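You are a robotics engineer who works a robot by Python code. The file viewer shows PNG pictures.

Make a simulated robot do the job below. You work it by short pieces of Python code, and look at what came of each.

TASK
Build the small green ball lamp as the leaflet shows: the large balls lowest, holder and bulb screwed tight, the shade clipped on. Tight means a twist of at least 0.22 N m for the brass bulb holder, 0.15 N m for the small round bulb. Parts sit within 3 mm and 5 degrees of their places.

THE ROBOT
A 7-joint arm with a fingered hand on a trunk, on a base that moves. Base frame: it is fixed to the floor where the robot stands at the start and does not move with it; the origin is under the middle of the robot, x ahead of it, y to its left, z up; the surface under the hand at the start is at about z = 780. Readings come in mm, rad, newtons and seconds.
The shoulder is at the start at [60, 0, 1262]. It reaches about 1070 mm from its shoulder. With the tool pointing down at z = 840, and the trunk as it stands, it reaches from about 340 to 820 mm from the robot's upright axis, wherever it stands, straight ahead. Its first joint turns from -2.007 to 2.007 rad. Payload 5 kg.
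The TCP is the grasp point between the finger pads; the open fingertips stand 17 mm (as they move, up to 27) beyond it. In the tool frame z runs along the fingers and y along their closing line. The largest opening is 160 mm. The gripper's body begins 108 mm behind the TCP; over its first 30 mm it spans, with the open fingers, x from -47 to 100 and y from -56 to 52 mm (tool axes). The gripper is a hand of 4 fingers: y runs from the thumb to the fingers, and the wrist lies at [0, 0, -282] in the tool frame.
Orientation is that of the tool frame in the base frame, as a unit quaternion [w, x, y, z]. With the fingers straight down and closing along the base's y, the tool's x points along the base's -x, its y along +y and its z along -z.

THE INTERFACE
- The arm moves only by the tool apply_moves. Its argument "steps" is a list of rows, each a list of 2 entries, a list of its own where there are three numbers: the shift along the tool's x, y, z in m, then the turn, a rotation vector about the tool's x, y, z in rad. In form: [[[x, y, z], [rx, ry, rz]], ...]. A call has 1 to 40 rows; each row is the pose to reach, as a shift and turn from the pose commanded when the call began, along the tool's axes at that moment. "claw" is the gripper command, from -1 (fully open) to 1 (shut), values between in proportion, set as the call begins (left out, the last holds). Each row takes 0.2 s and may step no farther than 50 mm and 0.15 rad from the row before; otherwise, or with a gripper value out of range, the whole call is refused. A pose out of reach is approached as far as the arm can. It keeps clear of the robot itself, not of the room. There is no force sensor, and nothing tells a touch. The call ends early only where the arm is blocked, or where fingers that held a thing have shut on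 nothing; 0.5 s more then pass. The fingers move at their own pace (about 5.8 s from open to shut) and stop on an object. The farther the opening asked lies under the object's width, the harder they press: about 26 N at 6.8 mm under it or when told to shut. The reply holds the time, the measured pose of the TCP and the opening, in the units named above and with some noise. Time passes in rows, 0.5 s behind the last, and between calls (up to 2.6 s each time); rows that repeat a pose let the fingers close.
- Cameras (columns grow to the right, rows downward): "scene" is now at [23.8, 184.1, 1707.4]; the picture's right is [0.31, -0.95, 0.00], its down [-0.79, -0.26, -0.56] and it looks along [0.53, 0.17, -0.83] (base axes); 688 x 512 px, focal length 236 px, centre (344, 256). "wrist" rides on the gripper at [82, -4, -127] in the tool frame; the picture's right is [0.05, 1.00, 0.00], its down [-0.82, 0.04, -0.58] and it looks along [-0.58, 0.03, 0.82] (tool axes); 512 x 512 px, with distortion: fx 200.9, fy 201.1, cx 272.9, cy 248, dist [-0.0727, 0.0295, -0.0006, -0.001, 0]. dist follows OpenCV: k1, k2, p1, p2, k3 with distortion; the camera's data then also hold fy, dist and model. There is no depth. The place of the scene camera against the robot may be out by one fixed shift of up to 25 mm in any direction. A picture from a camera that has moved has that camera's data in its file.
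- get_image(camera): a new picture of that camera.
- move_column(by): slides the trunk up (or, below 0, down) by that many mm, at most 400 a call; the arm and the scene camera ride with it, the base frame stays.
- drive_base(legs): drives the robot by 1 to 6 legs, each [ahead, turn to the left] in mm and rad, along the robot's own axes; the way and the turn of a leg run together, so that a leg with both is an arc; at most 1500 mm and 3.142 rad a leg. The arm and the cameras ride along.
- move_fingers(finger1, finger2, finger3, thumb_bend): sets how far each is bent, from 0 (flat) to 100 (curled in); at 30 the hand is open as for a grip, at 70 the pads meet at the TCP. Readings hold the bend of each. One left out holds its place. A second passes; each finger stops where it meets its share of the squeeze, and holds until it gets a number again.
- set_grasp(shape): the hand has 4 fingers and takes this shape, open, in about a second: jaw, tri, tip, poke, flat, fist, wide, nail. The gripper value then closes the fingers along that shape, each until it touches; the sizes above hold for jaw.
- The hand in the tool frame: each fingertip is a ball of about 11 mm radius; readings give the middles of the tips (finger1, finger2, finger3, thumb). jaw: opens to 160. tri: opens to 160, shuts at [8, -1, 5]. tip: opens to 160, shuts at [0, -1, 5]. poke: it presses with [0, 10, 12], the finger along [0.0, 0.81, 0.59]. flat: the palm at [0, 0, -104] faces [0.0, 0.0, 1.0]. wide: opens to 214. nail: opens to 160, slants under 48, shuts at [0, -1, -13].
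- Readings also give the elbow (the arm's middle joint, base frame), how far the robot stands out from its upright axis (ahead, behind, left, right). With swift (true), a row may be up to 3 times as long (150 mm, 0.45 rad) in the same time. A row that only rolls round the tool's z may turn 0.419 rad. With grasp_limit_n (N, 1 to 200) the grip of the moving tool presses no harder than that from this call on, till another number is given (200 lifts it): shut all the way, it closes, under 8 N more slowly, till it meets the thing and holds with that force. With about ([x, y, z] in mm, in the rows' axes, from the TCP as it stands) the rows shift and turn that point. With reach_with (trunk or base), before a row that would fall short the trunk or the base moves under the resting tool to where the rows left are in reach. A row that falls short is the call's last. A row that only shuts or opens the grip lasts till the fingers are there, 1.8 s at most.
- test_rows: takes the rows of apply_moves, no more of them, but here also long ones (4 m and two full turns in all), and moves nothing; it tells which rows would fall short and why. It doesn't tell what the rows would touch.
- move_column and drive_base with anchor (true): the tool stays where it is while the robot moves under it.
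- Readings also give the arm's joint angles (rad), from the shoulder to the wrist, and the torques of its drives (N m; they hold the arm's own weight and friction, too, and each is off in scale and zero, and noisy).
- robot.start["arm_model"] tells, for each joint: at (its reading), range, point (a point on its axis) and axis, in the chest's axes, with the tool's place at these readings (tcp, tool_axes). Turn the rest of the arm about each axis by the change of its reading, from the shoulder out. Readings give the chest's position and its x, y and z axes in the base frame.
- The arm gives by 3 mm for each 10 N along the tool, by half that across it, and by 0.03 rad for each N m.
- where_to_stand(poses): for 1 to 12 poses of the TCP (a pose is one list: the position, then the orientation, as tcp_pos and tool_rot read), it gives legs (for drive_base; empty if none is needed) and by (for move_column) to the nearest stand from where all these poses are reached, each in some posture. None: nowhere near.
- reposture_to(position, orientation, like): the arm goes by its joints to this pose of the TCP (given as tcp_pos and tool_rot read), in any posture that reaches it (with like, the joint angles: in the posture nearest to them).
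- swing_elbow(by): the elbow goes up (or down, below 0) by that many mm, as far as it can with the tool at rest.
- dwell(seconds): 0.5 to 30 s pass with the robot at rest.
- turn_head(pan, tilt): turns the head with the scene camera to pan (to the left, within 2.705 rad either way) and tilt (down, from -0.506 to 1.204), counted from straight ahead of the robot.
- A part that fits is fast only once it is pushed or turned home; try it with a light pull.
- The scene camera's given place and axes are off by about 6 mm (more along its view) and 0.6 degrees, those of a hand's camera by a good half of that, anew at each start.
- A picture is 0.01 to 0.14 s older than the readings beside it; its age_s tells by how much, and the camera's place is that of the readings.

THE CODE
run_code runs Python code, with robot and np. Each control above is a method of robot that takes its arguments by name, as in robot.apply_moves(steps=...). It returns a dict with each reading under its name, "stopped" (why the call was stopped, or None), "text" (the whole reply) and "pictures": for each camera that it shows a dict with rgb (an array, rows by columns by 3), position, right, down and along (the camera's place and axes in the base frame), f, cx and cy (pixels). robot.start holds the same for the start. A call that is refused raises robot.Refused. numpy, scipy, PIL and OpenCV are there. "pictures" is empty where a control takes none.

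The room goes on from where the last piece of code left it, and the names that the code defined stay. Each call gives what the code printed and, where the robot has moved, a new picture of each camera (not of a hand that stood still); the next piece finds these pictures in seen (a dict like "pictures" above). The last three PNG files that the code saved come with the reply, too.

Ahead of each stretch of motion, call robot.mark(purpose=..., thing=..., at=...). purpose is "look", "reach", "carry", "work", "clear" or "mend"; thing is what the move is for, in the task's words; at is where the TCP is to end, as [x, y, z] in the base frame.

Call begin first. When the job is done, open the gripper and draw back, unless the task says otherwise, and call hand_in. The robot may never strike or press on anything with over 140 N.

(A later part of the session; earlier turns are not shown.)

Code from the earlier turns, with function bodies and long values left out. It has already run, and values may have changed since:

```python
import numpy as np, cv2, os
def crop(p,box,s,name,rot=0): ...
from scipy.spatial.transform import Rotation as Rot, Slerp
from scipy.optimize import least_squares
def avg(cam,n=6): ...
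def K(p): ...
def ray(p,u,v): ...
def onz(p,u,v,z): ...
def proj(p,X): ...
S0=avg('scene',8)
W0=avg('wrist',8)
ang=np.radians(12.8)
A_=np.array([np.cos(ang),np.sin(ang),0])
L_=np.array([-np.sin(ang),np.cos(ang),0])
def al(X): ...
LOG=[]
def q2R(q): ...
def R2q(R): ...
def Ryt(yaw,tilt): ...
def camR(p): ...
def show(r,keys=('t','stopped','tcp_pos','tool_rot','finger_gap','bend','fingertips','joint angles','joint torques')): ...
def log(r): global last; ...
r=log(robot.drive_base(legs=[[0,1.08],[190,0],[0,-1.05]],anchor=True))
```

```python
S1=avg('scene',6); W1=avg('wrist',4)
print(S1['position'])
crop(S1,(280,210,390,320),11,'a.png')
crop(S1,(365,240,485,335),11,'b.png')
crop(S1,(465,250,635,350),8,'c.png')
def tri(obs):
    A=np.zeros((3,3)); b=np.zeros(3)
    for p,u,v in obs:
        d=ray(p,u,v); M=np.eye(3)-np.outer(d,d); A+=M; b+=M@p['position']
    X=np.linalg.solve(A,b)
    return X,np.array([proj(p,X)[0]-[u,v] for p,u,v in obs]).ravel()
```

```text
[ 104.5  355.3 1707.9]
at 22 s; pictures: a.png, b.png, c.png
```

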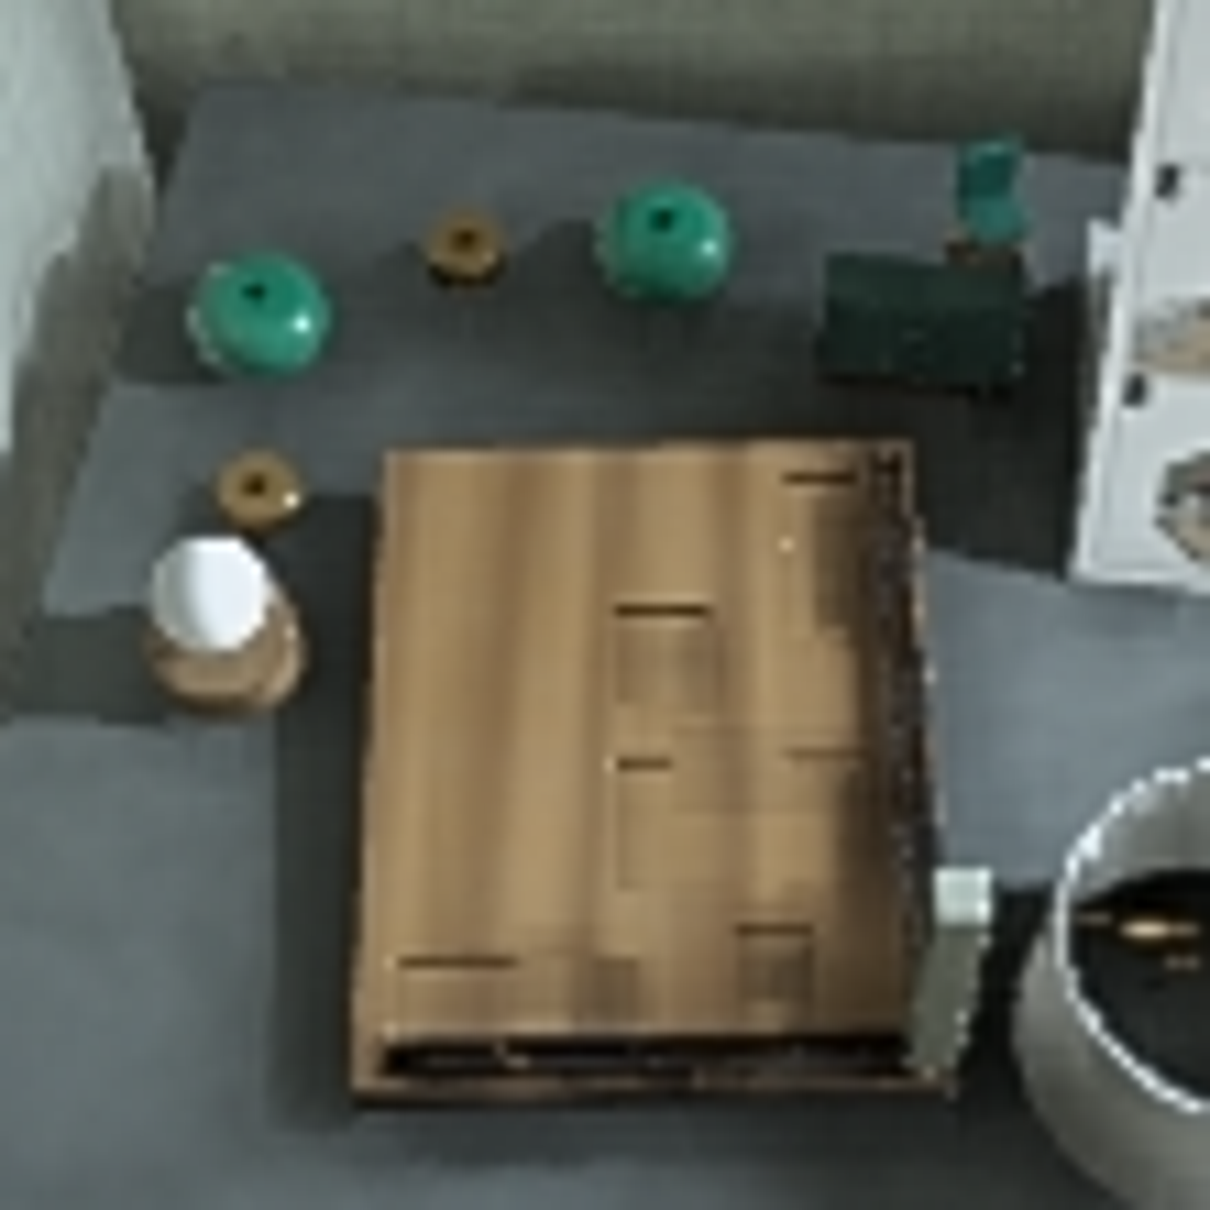

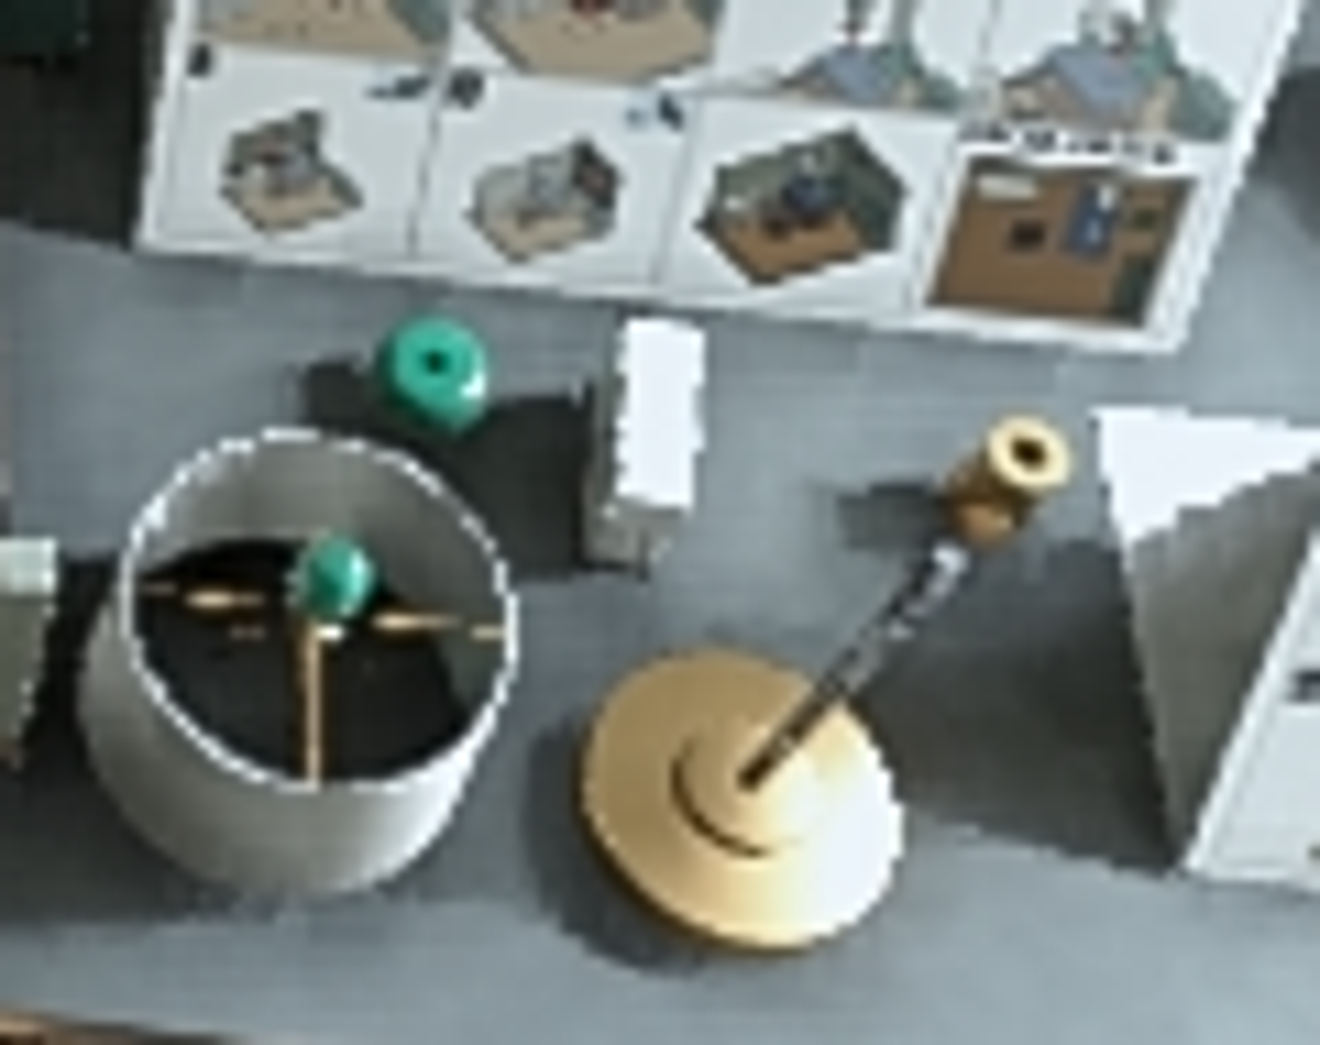

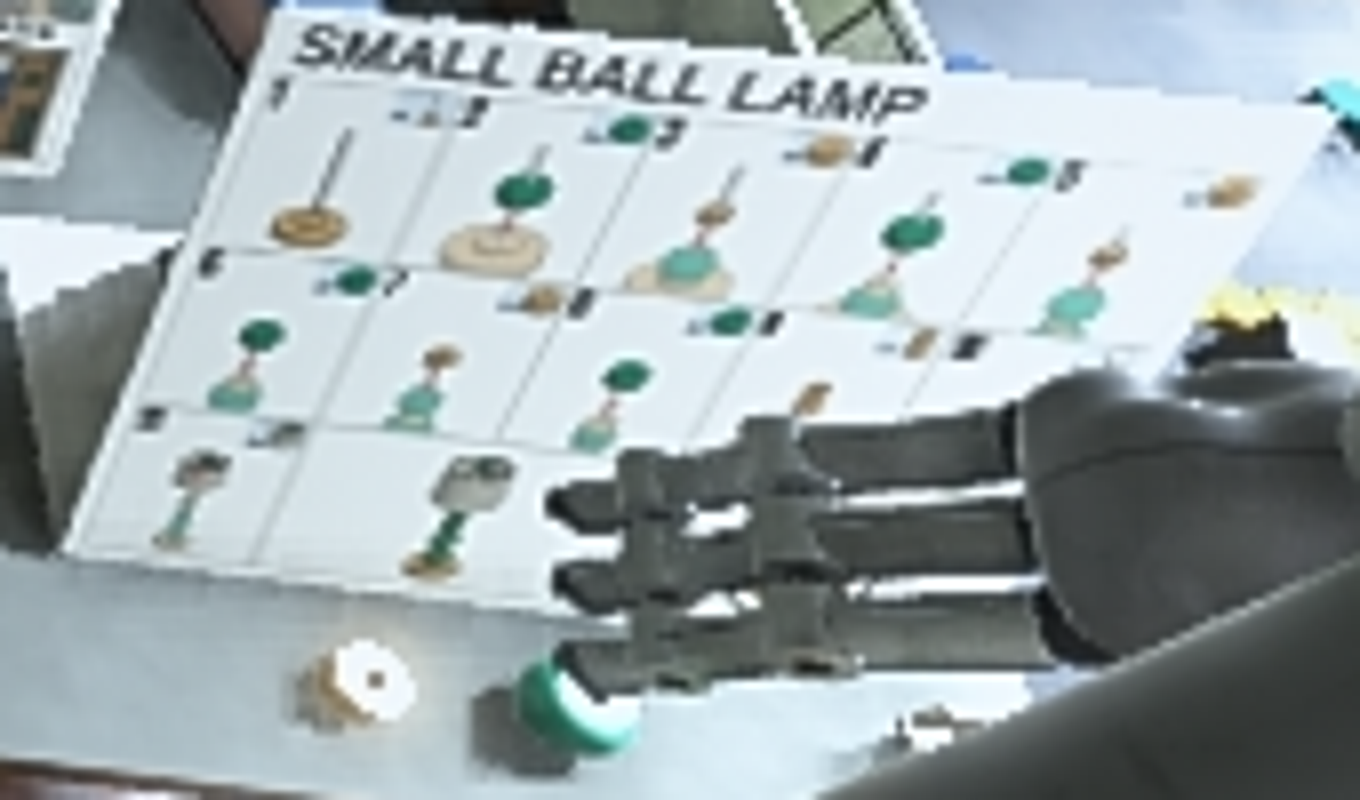

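```python
def c0a(X,Y): return (S0,250+X/14-.5,195+Y/14-.5)
def c0b(X,Y): return (S0,330+X/13-.5,230+Y/13-.5)
def c1a(X,Y): return (S1,280+X/11-.5,210+Y/11-.5)
def c1b(X,Y): return (S1,365+X/11-.5,240+Y/11-.5)
F=dict(b1=[c0a(335,307),c1a(255,291)],b1c=[c0a(346,339),c1a(260,316)],b2=[c0a(829,215),c1a(661,219)],s1=[c0a(600,248),c1a(465,239)],s2=[c0a(335,531),c1a(255,486)],
 bulb=[c0a(260,640),c1a(211,592)],b3=[c0b(489,217),c1b(434,360)],holder=[c0b(1123,288),c1b(1028,453)],rodtop=[c0b(915,322),c1b(955,552)],rodfoot=[c0b(798,636),c1b(748,783)],
 knob=[c0b(320,400),c1b(335,575)],box=[c0b(700,160),c1b(625,318)],post=[(S0,300+27.2-.5,180+79-.5),c1a(964,893)],cab=[c0a(1022,243),c1a(828,256)],chair=[c0a(1180,118),c1a(960,143)],
 board=[c0a(490,487),c1a(386,452)],board2=[c0a(1120,460),c1a(912,440)],
 leafO=[(S0,347,174),(S1,387,196.5)],leafO2=[(S0,445,180),(S1,495,205.5)],leafL=[(S0,445,217.8),(S1,499,251)],s3=[(S0,410+315/6-.5,170+764/6-.5),(S1,465+376/8-.5,250+679/8-.5)])
for k,o in F.items():
    X,e=tri(o); print(k,X,al(X),e)
print(tri([(W0,300-281/14-.5,225-453/14-.5),F['s3'][0],F['s3'][1]]))
for X,Y in [(820,375),(1015,390),(200,88),(1120,160)]: print(onz(*c1a(X,Y),780),al(onz(*c1a(X,Y),780)))
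```

```text
b1 [694.78  777.827 835.306] [849.841 604.57  835.306] [-0.064  0.061  0.089 -0.077]
b1c [693.643 777.228 819.817] [848.6   604.238 819.817] [-0.088  0.088  0.116 -0.105]
b2 [794.732 629.187 832.295] [914.378 437.479 832.295] [-0.072  0.087  0.099 -0.102]
s1 [769.161 713.315 813.051] [908.081 525.182 813.051] [-0.092  0.105  0.12  -0.122]
s2 [616.435 743.502 812.468] [765.838 588.455 812.468] [-0.148  0.144  0.18  -0.163]
bulb [543.585 722.055 849.241] [690.047 583.681 849.241] [-0.078  0.068  0.105 -0.084]
b3 [675.779 285.605 817.298] [722.261 128.79  817.298] [-0.107  0.136  0.138 -0.147]
holder [701.851  67.008 834.845] [699.255 -90.151 834.845] [-0.15   0.191  0.186 -0.199]
rodtop [ 540.366  142.283 1007.39 ] [ 558.46   19.03 1007.39] [ 0.142 -0.201 -0.159  0.208]
rodfoot [539.048 145.071 823.689] [557.793  22.041 823.689] [-0.12   0.149  0.151 -0.159]
knob [523.022 306.497 910.41 ] [577.928 183.006 910.41 ] [-0.191  0.233  0.233 -0.252]
box [714.136 219.29  828.97 ] [744.973  55.625 828.97 ] [-0.251  0.326  0.303 -0.342]
post [471.232 401.755 953.152] [548.53  287.371 953.152] [-0.194  0.221  0.235 -0.245]
cab [786.658 549.262 850.281] [888.797 361.329 850.281] [-0.167  0.219  0.205 -0.237]
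chair [860.538 514.526 855.763] [953.146 311.089 855.763] [ 0.018 -0.038 -0.004  0.029]
board [645.554 695.814 821.276] [783.668 535.501 821.276] [-0.112  0.115  0.142 -0.133]
board2 [728.009 491.621 819.082] [818.835 318.115 819.082] [-0.069  0.084  0.095 -0.096]
leafO [ 840.929  440.472 1060.375] [ 917.618  243.22  1060.375] [-0.206  0.348  0.264 -0.37 ]
leafO2 [ 932.941   36.661 1060.781] [ 917.879 -170.942 1060.781] [-0.12   0.168  0.154 -0.175]
leafL [ 720.263   16.703 1051.91 ] [ 706.064 -143.286 1051.91 ] [-0.417  0.548  0.531 -0.562]
s3 [ 553.981 -150.28   809.807] [ 506.92  -269.279  809.807] [-0.169  0.202  0.205 -0.208]
(array([ 553.419, -152.274,  806.483]), array([ 0.674,  2.303, -0.008,  0.796,  0.257,  0.369]))
[774.585 547.111 780.   ] [876.548 361.907 780.   ]
[796.392 463.029 780.   ] [879.185 275.083 780.   ]
[835.952 884.095 780.   ] [1011.048  676.921  780.   ]
[943.615 454.355 780.   ] [1020.827  234.008  780.   ]
at 22 s; pictures: none, as the robot has not moved
```

```python
from scipy.ndimage import gaussian_filter1d
def camtool():
    ts=[];Rs=[]
    for r_,p in LOG:
        R=q2R(r_['tool_rot']); ts.append(R.T@(p['position']-r_['tcp_pos'])); Rs.append(R.T@camR(p))
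    return np.mean(ts,0),Rot.from_matrix(np.array(Rs)).mean().as_matrix()
def meas(p=None):
    p=p or LOG[-1][1]; t,Rc=camtool(); R=camR(p)@Rc.T
    return p['position']-R@t,R
CMD=[np.array(last['tcp_pos'],float),q2R(last['tool_rot'])]
def plan(wps,v=42,w=0.135,smooth=0.8,acc=0.4,start=None):
    P=[(start or CMD)[0]]+[np.array(a,float) for a,b in wps]; Rs=[(start or CMD)[1]]+[b for a,b in wps]
    s=[0]
    for i in range(1,len(P)):
        s.append(s[-1]+max(np.linalg.norm(P[i]-P[i-1])/v,Rot.from_matrix(Rs[i-1].T@Rs[i]).magnitude()/w,1e-3))
    N=600; ss=np.linspace(0,s[-1],N)
    pp=np.stack([np.interp(ss,s,np.array(P)[:,k]) for k in range(3)],1)
    qq=Slerp(s,Rot.from_matrix(np.array(Rs)))(np.clip(ss,0,s[-1])).as_quat()
    for i in range(1,N):
        if qq[i]@qq[i-1]<0: qq[i]*=-1
    Z=np.hstack([pp,qq])
    if smooth and len(P)>2:
        E=np.vstack([2*Z[0]-Z[:0:-1],Z,2*Z[-1]-Z[-2::-1]])
        Z=gaussian_filter1d(E,min(smooth/s[-1]*N,N/5),axis=0)[N-1:2*N-1]
    n=1
    while True:
        sp=np.minimum(1,np.minimum(np.arange(1,n+1),np.arange(n,0,-1))*acc)
        if sp.sum()>=s[-1]: break
        n+=1
    u=np.cumsum(sp)/sp.sum()*s[-1]
    Y=np.stack([np.interp(u,ss,Z[:,k]) for k in range(7)],1)
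    return [(y[:3],Rot.from_quat(y[3:]).as_matrix()) for y in Y]
def rows(poses):
    p0,R0=CMD
    return [[(R0.T@(p-p0)/1000).tolist(),Rot.from_matrix(R0.T@R).as_rotvec().tolist()] for p,R in poses]
def claw_for(gap): return float(np.clip(1-gap/80.,-1,1))
def run(poses,gap=None,quiet=False,**kw):
    if gap is not None: kw['claw']=claw_for(gap)
    assert len(poses)<=40,len(poses)
    r=log(robot.apply_moves(steps=rows(poses),**kw))
    if r['stopped']:
        print('STOPPED',r['text']); CMD[0],CMD[1]=meas()
    else: CMD[0],CMD[1]=np.array(poses[-1][0],float),poses[-1][1]
    p,R=meas()
    if not quiet: print('t',r['t'],'rows',len(poses),'cmd',CMD[0],'err',p-CMD[0],Rot.from_matrix(R@CMD[1].T).as_rotvec(),'read',r['tcp_pos'],'gap',r['finger_gap'])
    return r
def go(wps,gap=None,v=42,w=0.135,smooth=0.8,acc=0.4,**kw): return run(plan(wps,v,w,smooth,acc),gap,**kw)
Rg=Ryt(58,48)
wps=[([505,-80,1105],Ryt(150,8)),([560,250,1110],Ryt(95,32)),([620,560,1070],Ryt(65,46)),([685,765,930],Rg)]
ps=plan(wps); print(len(ps)); t=robot.test_rows(steps=rows(ps)); print(t['text'])
```

```text
28
every row is in reach
fingertips at the last pose, as now bent (base frame): [[772.0, 739.0, 949.0], [762.0, 722.0, 927.0], [751.0, 705.0, 904.0], [606.0, 817.0, 928.0]]
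at 22 s; pictures: scene, wrist
```

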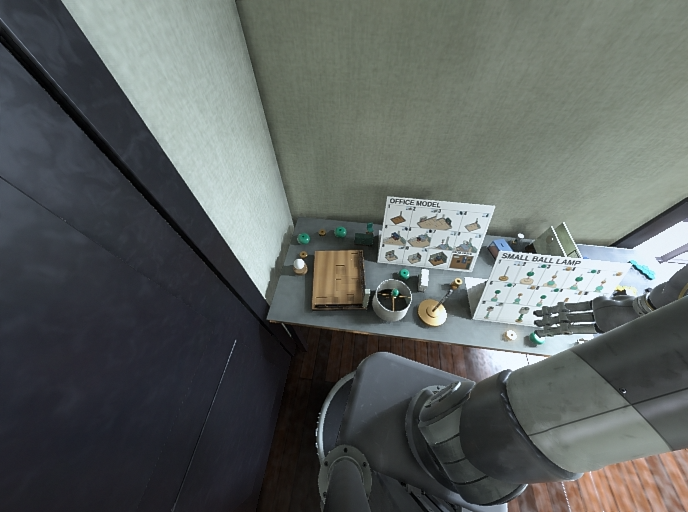

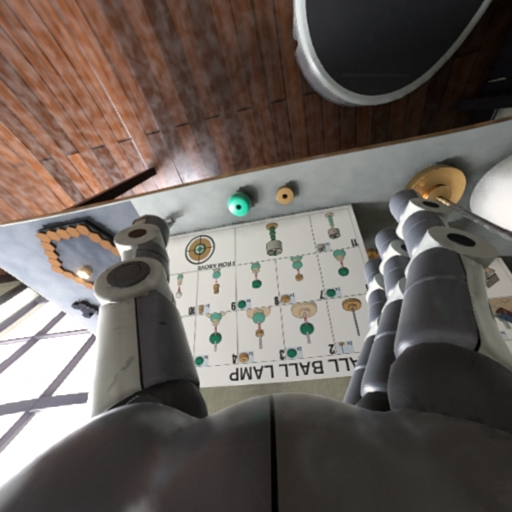

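```python
robot.mark(purpose='reach',thing='large ball',at=[695,778,808])
r=log(robot.set_grasp(shape='tip')); show(r)
r=go([([503,-100,1100],Ryt(155,7)),([535,110,1110],Ryt(118,22))],gap=90)
W2=avg('wrist',4); S2=avg('scene',3)
r=go([([570,300,1105],Ryt(90,35)),([625,580,1055],Ryt(65,46)),([685,765,930],Rg)])
show(r)
W3=avg('wrist',4); S3=avg('scene',3)
crop(W2,(0,0,512,512),2.5,'a.png'); crop(W3,(0,0,512,512),2.5,'b.png')
for r_,p in LOG:
    R=q2R(r_['tool_rot']); print(R.T@(p['position']-r_['tcp_pos']), Rot.from_matrix(R.T@camR(p)).as_rotvec())
```

```text
t : 23.0
stopped : None
tcp_pos : [493.5, -177.9, 1051.0]
tool_rot : [0.0, 0.011, 1.0, -0.002]
finger_gap : 160.1
bend : [5.0, 30.0, 5.0, 27.0]
fingertips : [[29.9, 120.1, -12.4], [0.8, 89.6, 5.9], [-30.4, 121.1, -12.0], [-0.3, -92.6, 3.9]]
joint angles : [0.724, 0.438, -0.115, 1.969, -0.157, 0.859, -2.623]
joint torques : [1.33, -32.11, 1.04, -5.61, 0.02, -0.01, 0.08]
t 25.5 rows 10 cmd [ 535.  110. 1110.] err [ 0.188 -1.178 -0.094] [-0.001  0.    -0.001] read [534.1, 109.8, 1110.9] gap 89.4
t 29.8 rows 19 cmd [685. 765. 930.] err [-2.398 -1.123  1.647] [ 0.001  0.004 -0.001] read [681.6, 764.7, 929.7] gap 89.4
t : 29.8
stopped : None
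tcp_pos : [681.6, 764.7, 929.7]
tool_rot : [-0.197, 0.8, 0.442, 0.355]
finger_gap : 89.4
bend : [1.0, 48.0, 2.0, 47.0]
fingertips : [[29.9, 123.7, -13.7], [-0.2, 55.7, 5.8], [-29.7, 123.0, -13.3], [-0.1, -58.4, 4.5]]
joint angles : [-0.731, 1.021, 0.014, 1.56, 2.457, 0.36, -1.262]
joint torques : [0.74, -47.59, 2.08, -5.42, 0.18, 1.52, -0.14]
[  81.944   -4.7   -128.064] [-0.49  -0.464  1.468]
[  81.702   -5.609 -127.682] [-0.493 -0.464  1.465]
[  81.702   -5.609 -127.682] [-0.493 -0.464  1.465]
[  79.67    -4.206 -127.23 ] [-0.49  -0.467  1.466]
[  82.837   -2.951 -129.522] [-0.489 -0.467  1.467]
at 30 s; pictures: scene, wrist, a.png, b.png
```

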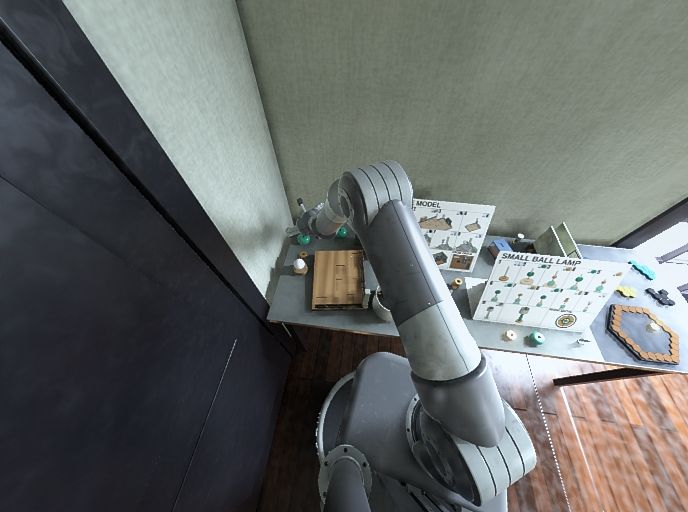

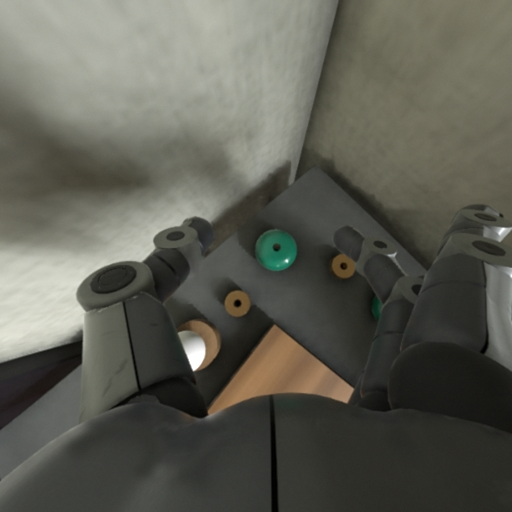

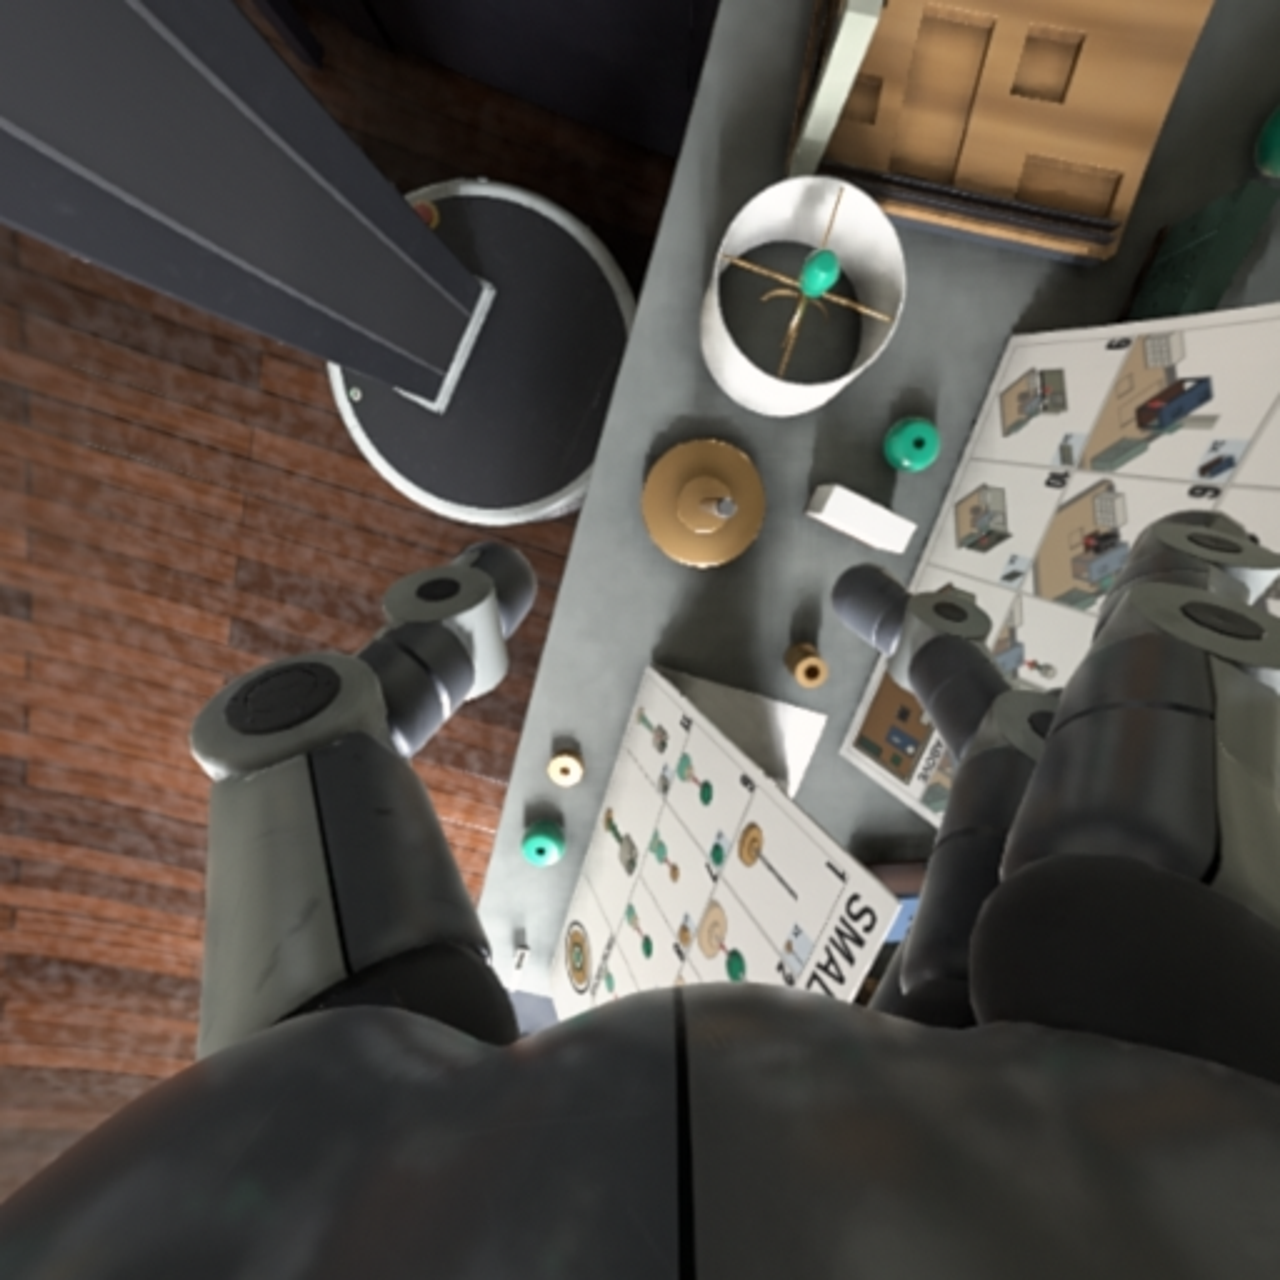

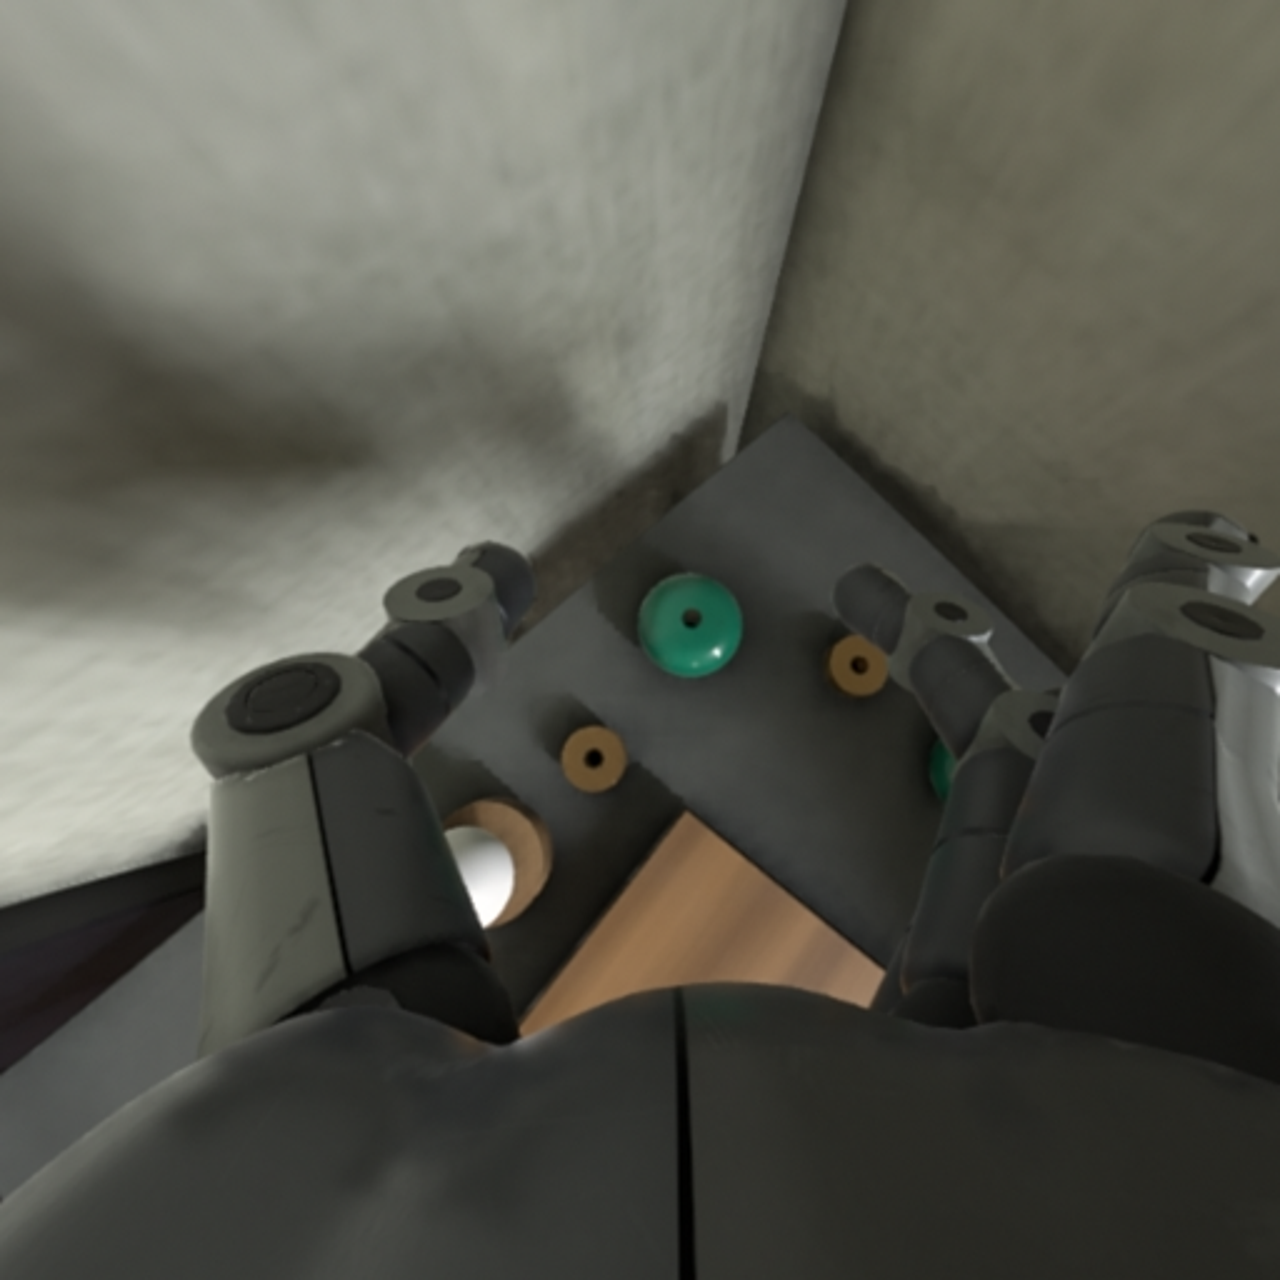

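```python
from scipy.ndimage import map_coordinates, gaussian_filter
def hole(p,u,v,r):
    g=np.asarray(p['rgb'],float).max(2)
    th=np.linspace(0,2*np.pi,48,endpoint=False)
    for it in range(4):
        rr=np.linspace(0.3*r,1.7*r,60)
        xs=u+np.outer(np.cos(th),rr); ys=v+np.outer(np.sin(th),rr)
        pr=map_coordinates(g,[ys,xs],order=3)
        d=np.gradient(pr,axis=1).clip(0)**2
        re=(d*rr).sum(1)/(d.sum(1)+1e-9)
        pts=np.stack([u+re*np.cos(th),v+re*np.sin(th)],1)
        (u,v),ax,a=cv2.fitEllipse(pts.astype(np.float32))
    return u,v,np.array(ax)
H={}
for n,w,u,v,r_ in [('s3',W0,279.4,192.1,2.7),('b4',W0,232.5,202.2,2.7),('s3',W1,284.5,196.5,2.7),('b4',W1,238,207,2.7),('s3',W2,225.5,308,2),('b4',W2,216,340,2),('b3',W2,367,177,2.7),('holder',W2,324,268,3),
   ('b1',W3,276,247,4),('s2',W3,237,303,4),('s1',W3,343,265.5,4)]:
    u,v,ax=hole(w,u,v,r_); print(n,round(u,2),round(v,2),ax); H.setdefault(n,[]).append((w,u,v))
for n in ['s3','b4']: print(n,tri(H[n]))
for n,z in [('b1',820),('s1',793),('s2',793),('b3',812),('holder',825)]: print(n,onz(*H[n][0],z))
crop(W3,(180,200,380,340),6.5,'a.png'); crop(W2,(245,60,385,280),6,'b.png')
pm,Rm=meas()
print(proj(W3,[pm+Rm@np.array(f) for f in last['fingertips']]))
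```

```text
s3 279.4 192.12 [4.458 4.896]
b4 232.45 202.11 [4.415 5.094]
s3 284.42 195.93 [4.219 4.602]
b4 238.14 206.63 [4.544 4.863]
s3 225.52 307.98 [2.713 3.701]
b4 215.77 340.09 [2.775 3.285]
b3 367.13 176.86 [4.083 4.388]
holder 324.34 268.54 [5.323 5.749]
b1 276.2 246.91 [7.525 7.675]
s2 237.06 302.97 [6.935 7.371]
s1 343.36 265.61 [6.674 7.296]
s3 (array([ 555.476, -154.421,  795.254]), array([-0.644,  1.247,  0.084,  0.023, -0.589, -0.853]))
b4 (array([ 576.257, -245.824,  805.679]), array([-0.554,  1.137,  0.125, -0.147, -0.384, -0.716]))
b1 [699.303 776.569 820.   ]
s1 [774.949 708.559 793.   ]
s2 [617.207 739.668 793.   ]
b3 [675.263 285.114 812.   ]
holder [704.606  65.529 825.   ]
[[461.925 220.224]
 [343.101 238.041]
 [418.476 284.002]
 [197.65  232.279]]
at 30 s; pictures: a.png, b.png
```

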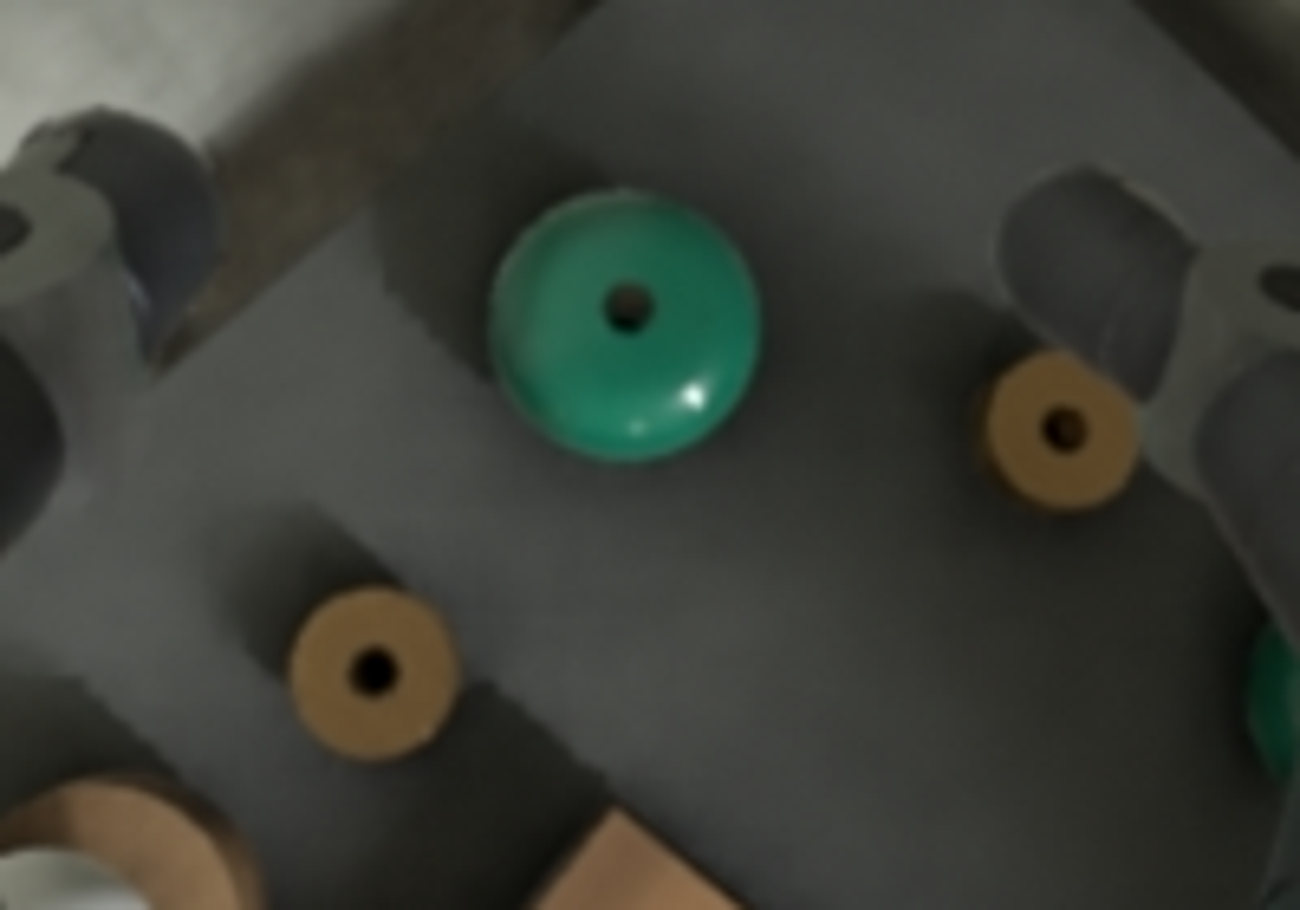

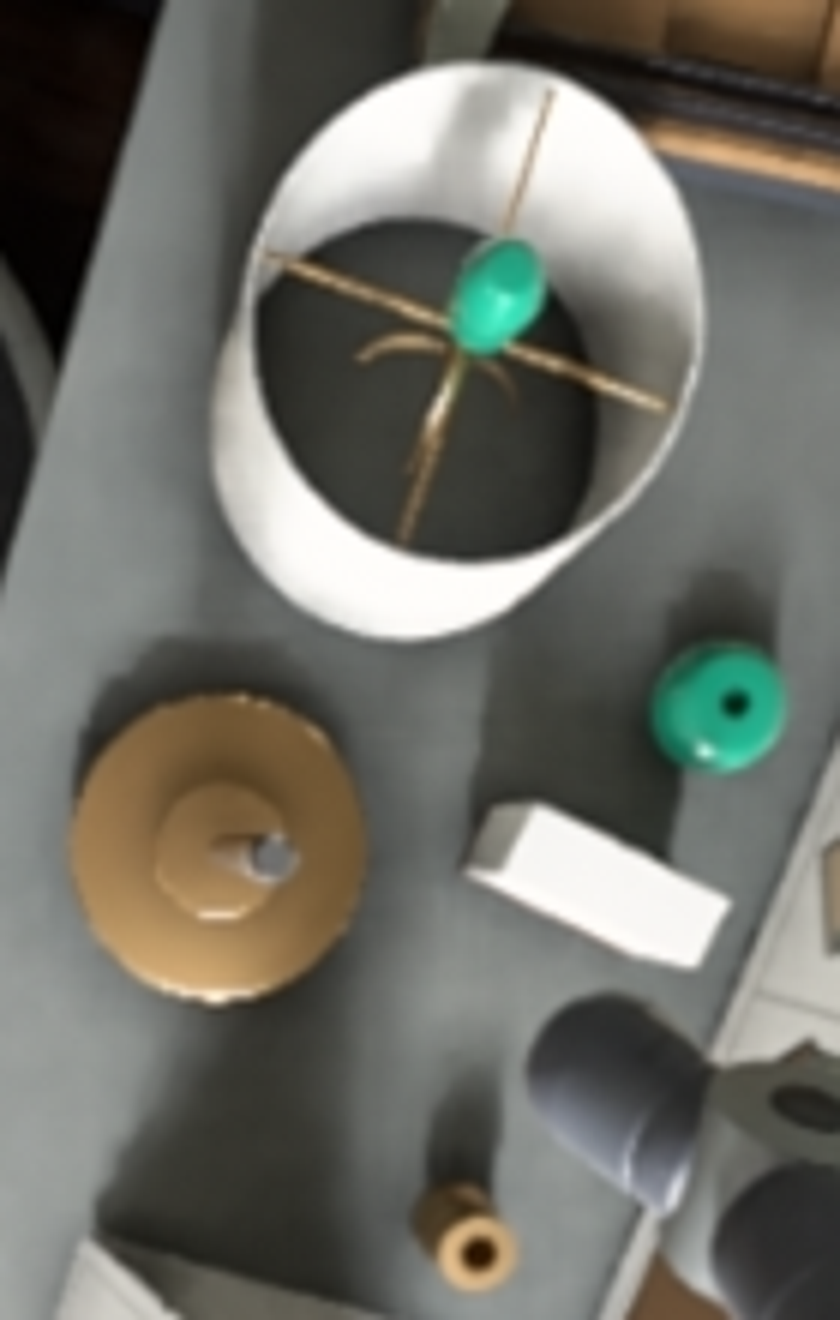

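```python
r=log(robot.move_fingers(finger3=100)); show(r,('t','stopped','finger_gap','bend','fingertips'))
r=go([([698,773,860],Rg)],v=30)
show(r,('t','stopped','finger_gap','bend','fingertips'))
W4=avg('wrist',4)
crop(W4,(0,0,512,512),2.5,'a.png')
```

```text
t : 31.1
stopped : None
finger_gap : 170.2
bend : [1.0, 48.0, 36.0, 47.0]
fingertips : [[29.9, 123.7, -13.7], [-0.2, 55.7, 5.8], [-30.4, 77.1, 12.1], [-0.1, -58.4, 4.5]]
t 32.6 rows 4 cmd [698. 773. 860.] err [-2.278 -0.975 -0.491] [ 0.001  0.003 -0.   ] read [695.0, 771.7, 860.5] gap 170.3
t : 32.6
stopped : None
finger_gap : 170.3
bend : [1.0, 48.0, 71.0, 46.0]
fingertips : [[29.9, 123.7, -13.7], [-0.2, 55.7, 5.8], [-30.4, 6.1, 9.2], [-0.1, -58.4, 4.5]]
at 33 s; pictures: scene, wrist, a.png
```

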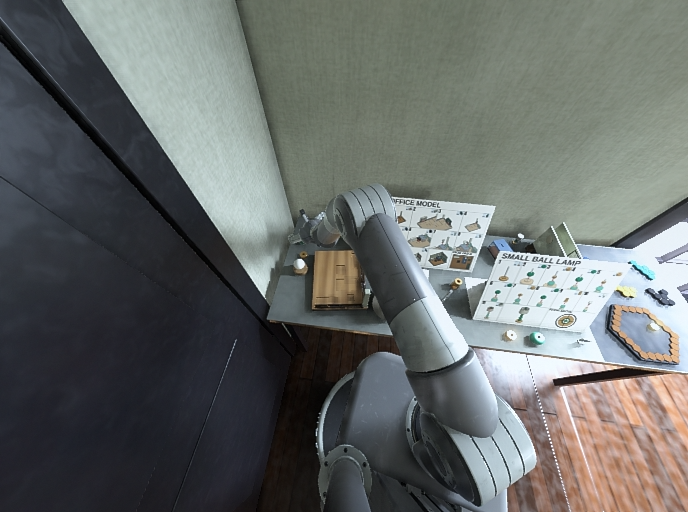

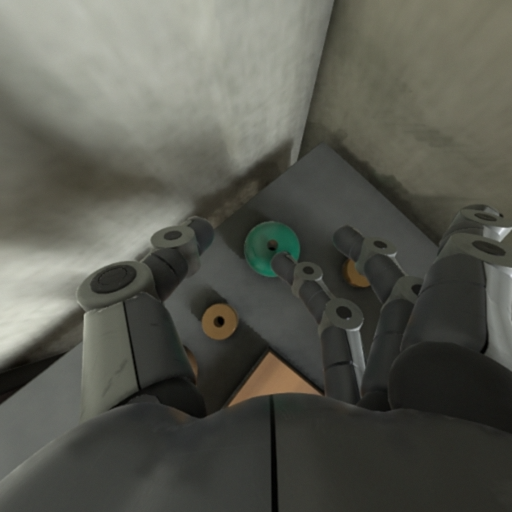

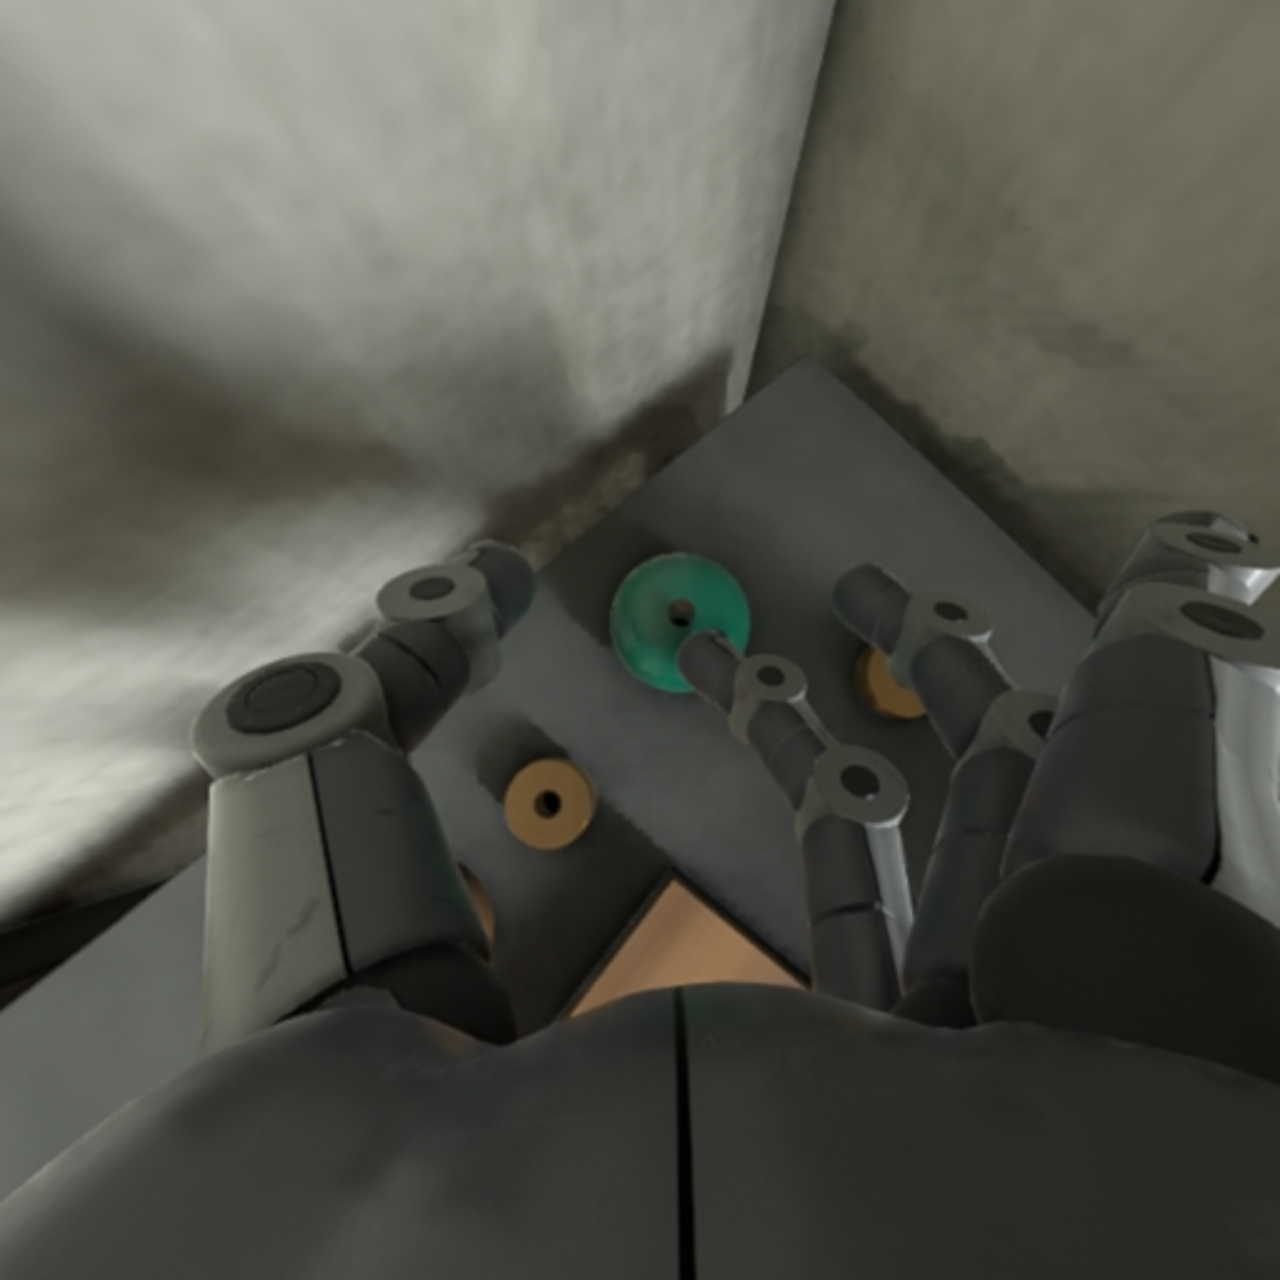

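```python
def edgefit(p,u,v,r,chan,band=3.5,sign=-1,angs=None,n=90):
    g=chan(np.asarray(p['rgb'],float))
    th=np.radians(angs) if angs is not None else np.linspace(0,2*np.pi,n,endpoint=False)
    for it in range(3):
        rr=np.linspace(r-band,r+band,71)
        pr=map_coordinates(g,[v+np.outer(np.sin(th),rr),u+np.outer(np.cos(th),rr)],order=3)
        d=(sign*np.gradient(pr,axis=1)).clip(0)**4
        re=(d*rr).sum(1)/(d.sum(1)+1e-12)
        pts=np.stack([u+re*np.cos(th),v+re*np.sin(th)],1)
        s=least_squares(lambda x:np.hypot(*(pts-x[:2]).T)-x[2],[u,v,r],loss='soft_l1',f_scale=0.3); u,v,r=s.x
    return s.x,np.std(s.fun),pts
green=lambda a:a[...,1]-a[...,0]
G=lambda a:a[...,1]
brass=lambda a:a[...,0]-a[...,2]
Rd=lambda a:a[...,0]
W4b=avg('wrist',2)
print(edgefit(W3,275.7,249.7,21,G)[:2], edgefit(W4,271.6,248.6,28,G,angs=np.arange(105,365,4))[:2])
print(edgefit(W3,237,303,13,Rd)[:2], edgefit(W4,219.5,321,18,Rd)[:2])
for n,w,u,v,r_ in [('b1',W4,272,244.5,5.5),('s2',W4,218.5,321,5.3)]:
    u,v,ax=hole(w,u,v,r_); print(n,round(u,2),round(v,2),ax); H[n].append((w,u,v)); print(tri(H[n]))
print(onz(*H['b1'][0],818),onz(*H['b1'][1],818))
crop(W4b,(190,130,370,380),5.4,'a.png'); crop(W3,(190,130,370,380),5.4,'b.png')
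print(W3['position'],W4['position'])
```

```text
(array([275.563, 249.444,  20.745]), np.float64(0.614705137603681)) (array([271.422, 248.468,  27.963]), np.float64(0.17317636259423658))
(array([236.993, 303.164,  12.944]), np.float64(0.17543063232608608)) (array([218.797, 321.447,  17.666]), np.float64(0.3672580594618966))
b1 272.16 244.73 [10.712 11.092]
(array([701.453, 779.034, 804.684]), array([-0.133,  0.242,  0.171, -0.321]))
s2 218.64 321.29 [10.119 10.752]
(array([618.562, 739.216, 802.136]), array([ 0.113,  0.118, -0.142, -0.177]))
[699.626 776.916 818.   ] [699.14  776.264 818.   ]
[ 657.7  731.8 1078. ] [ 671.   739.9 1006. ]
at 33 s; pictures: a.png, b.png
```

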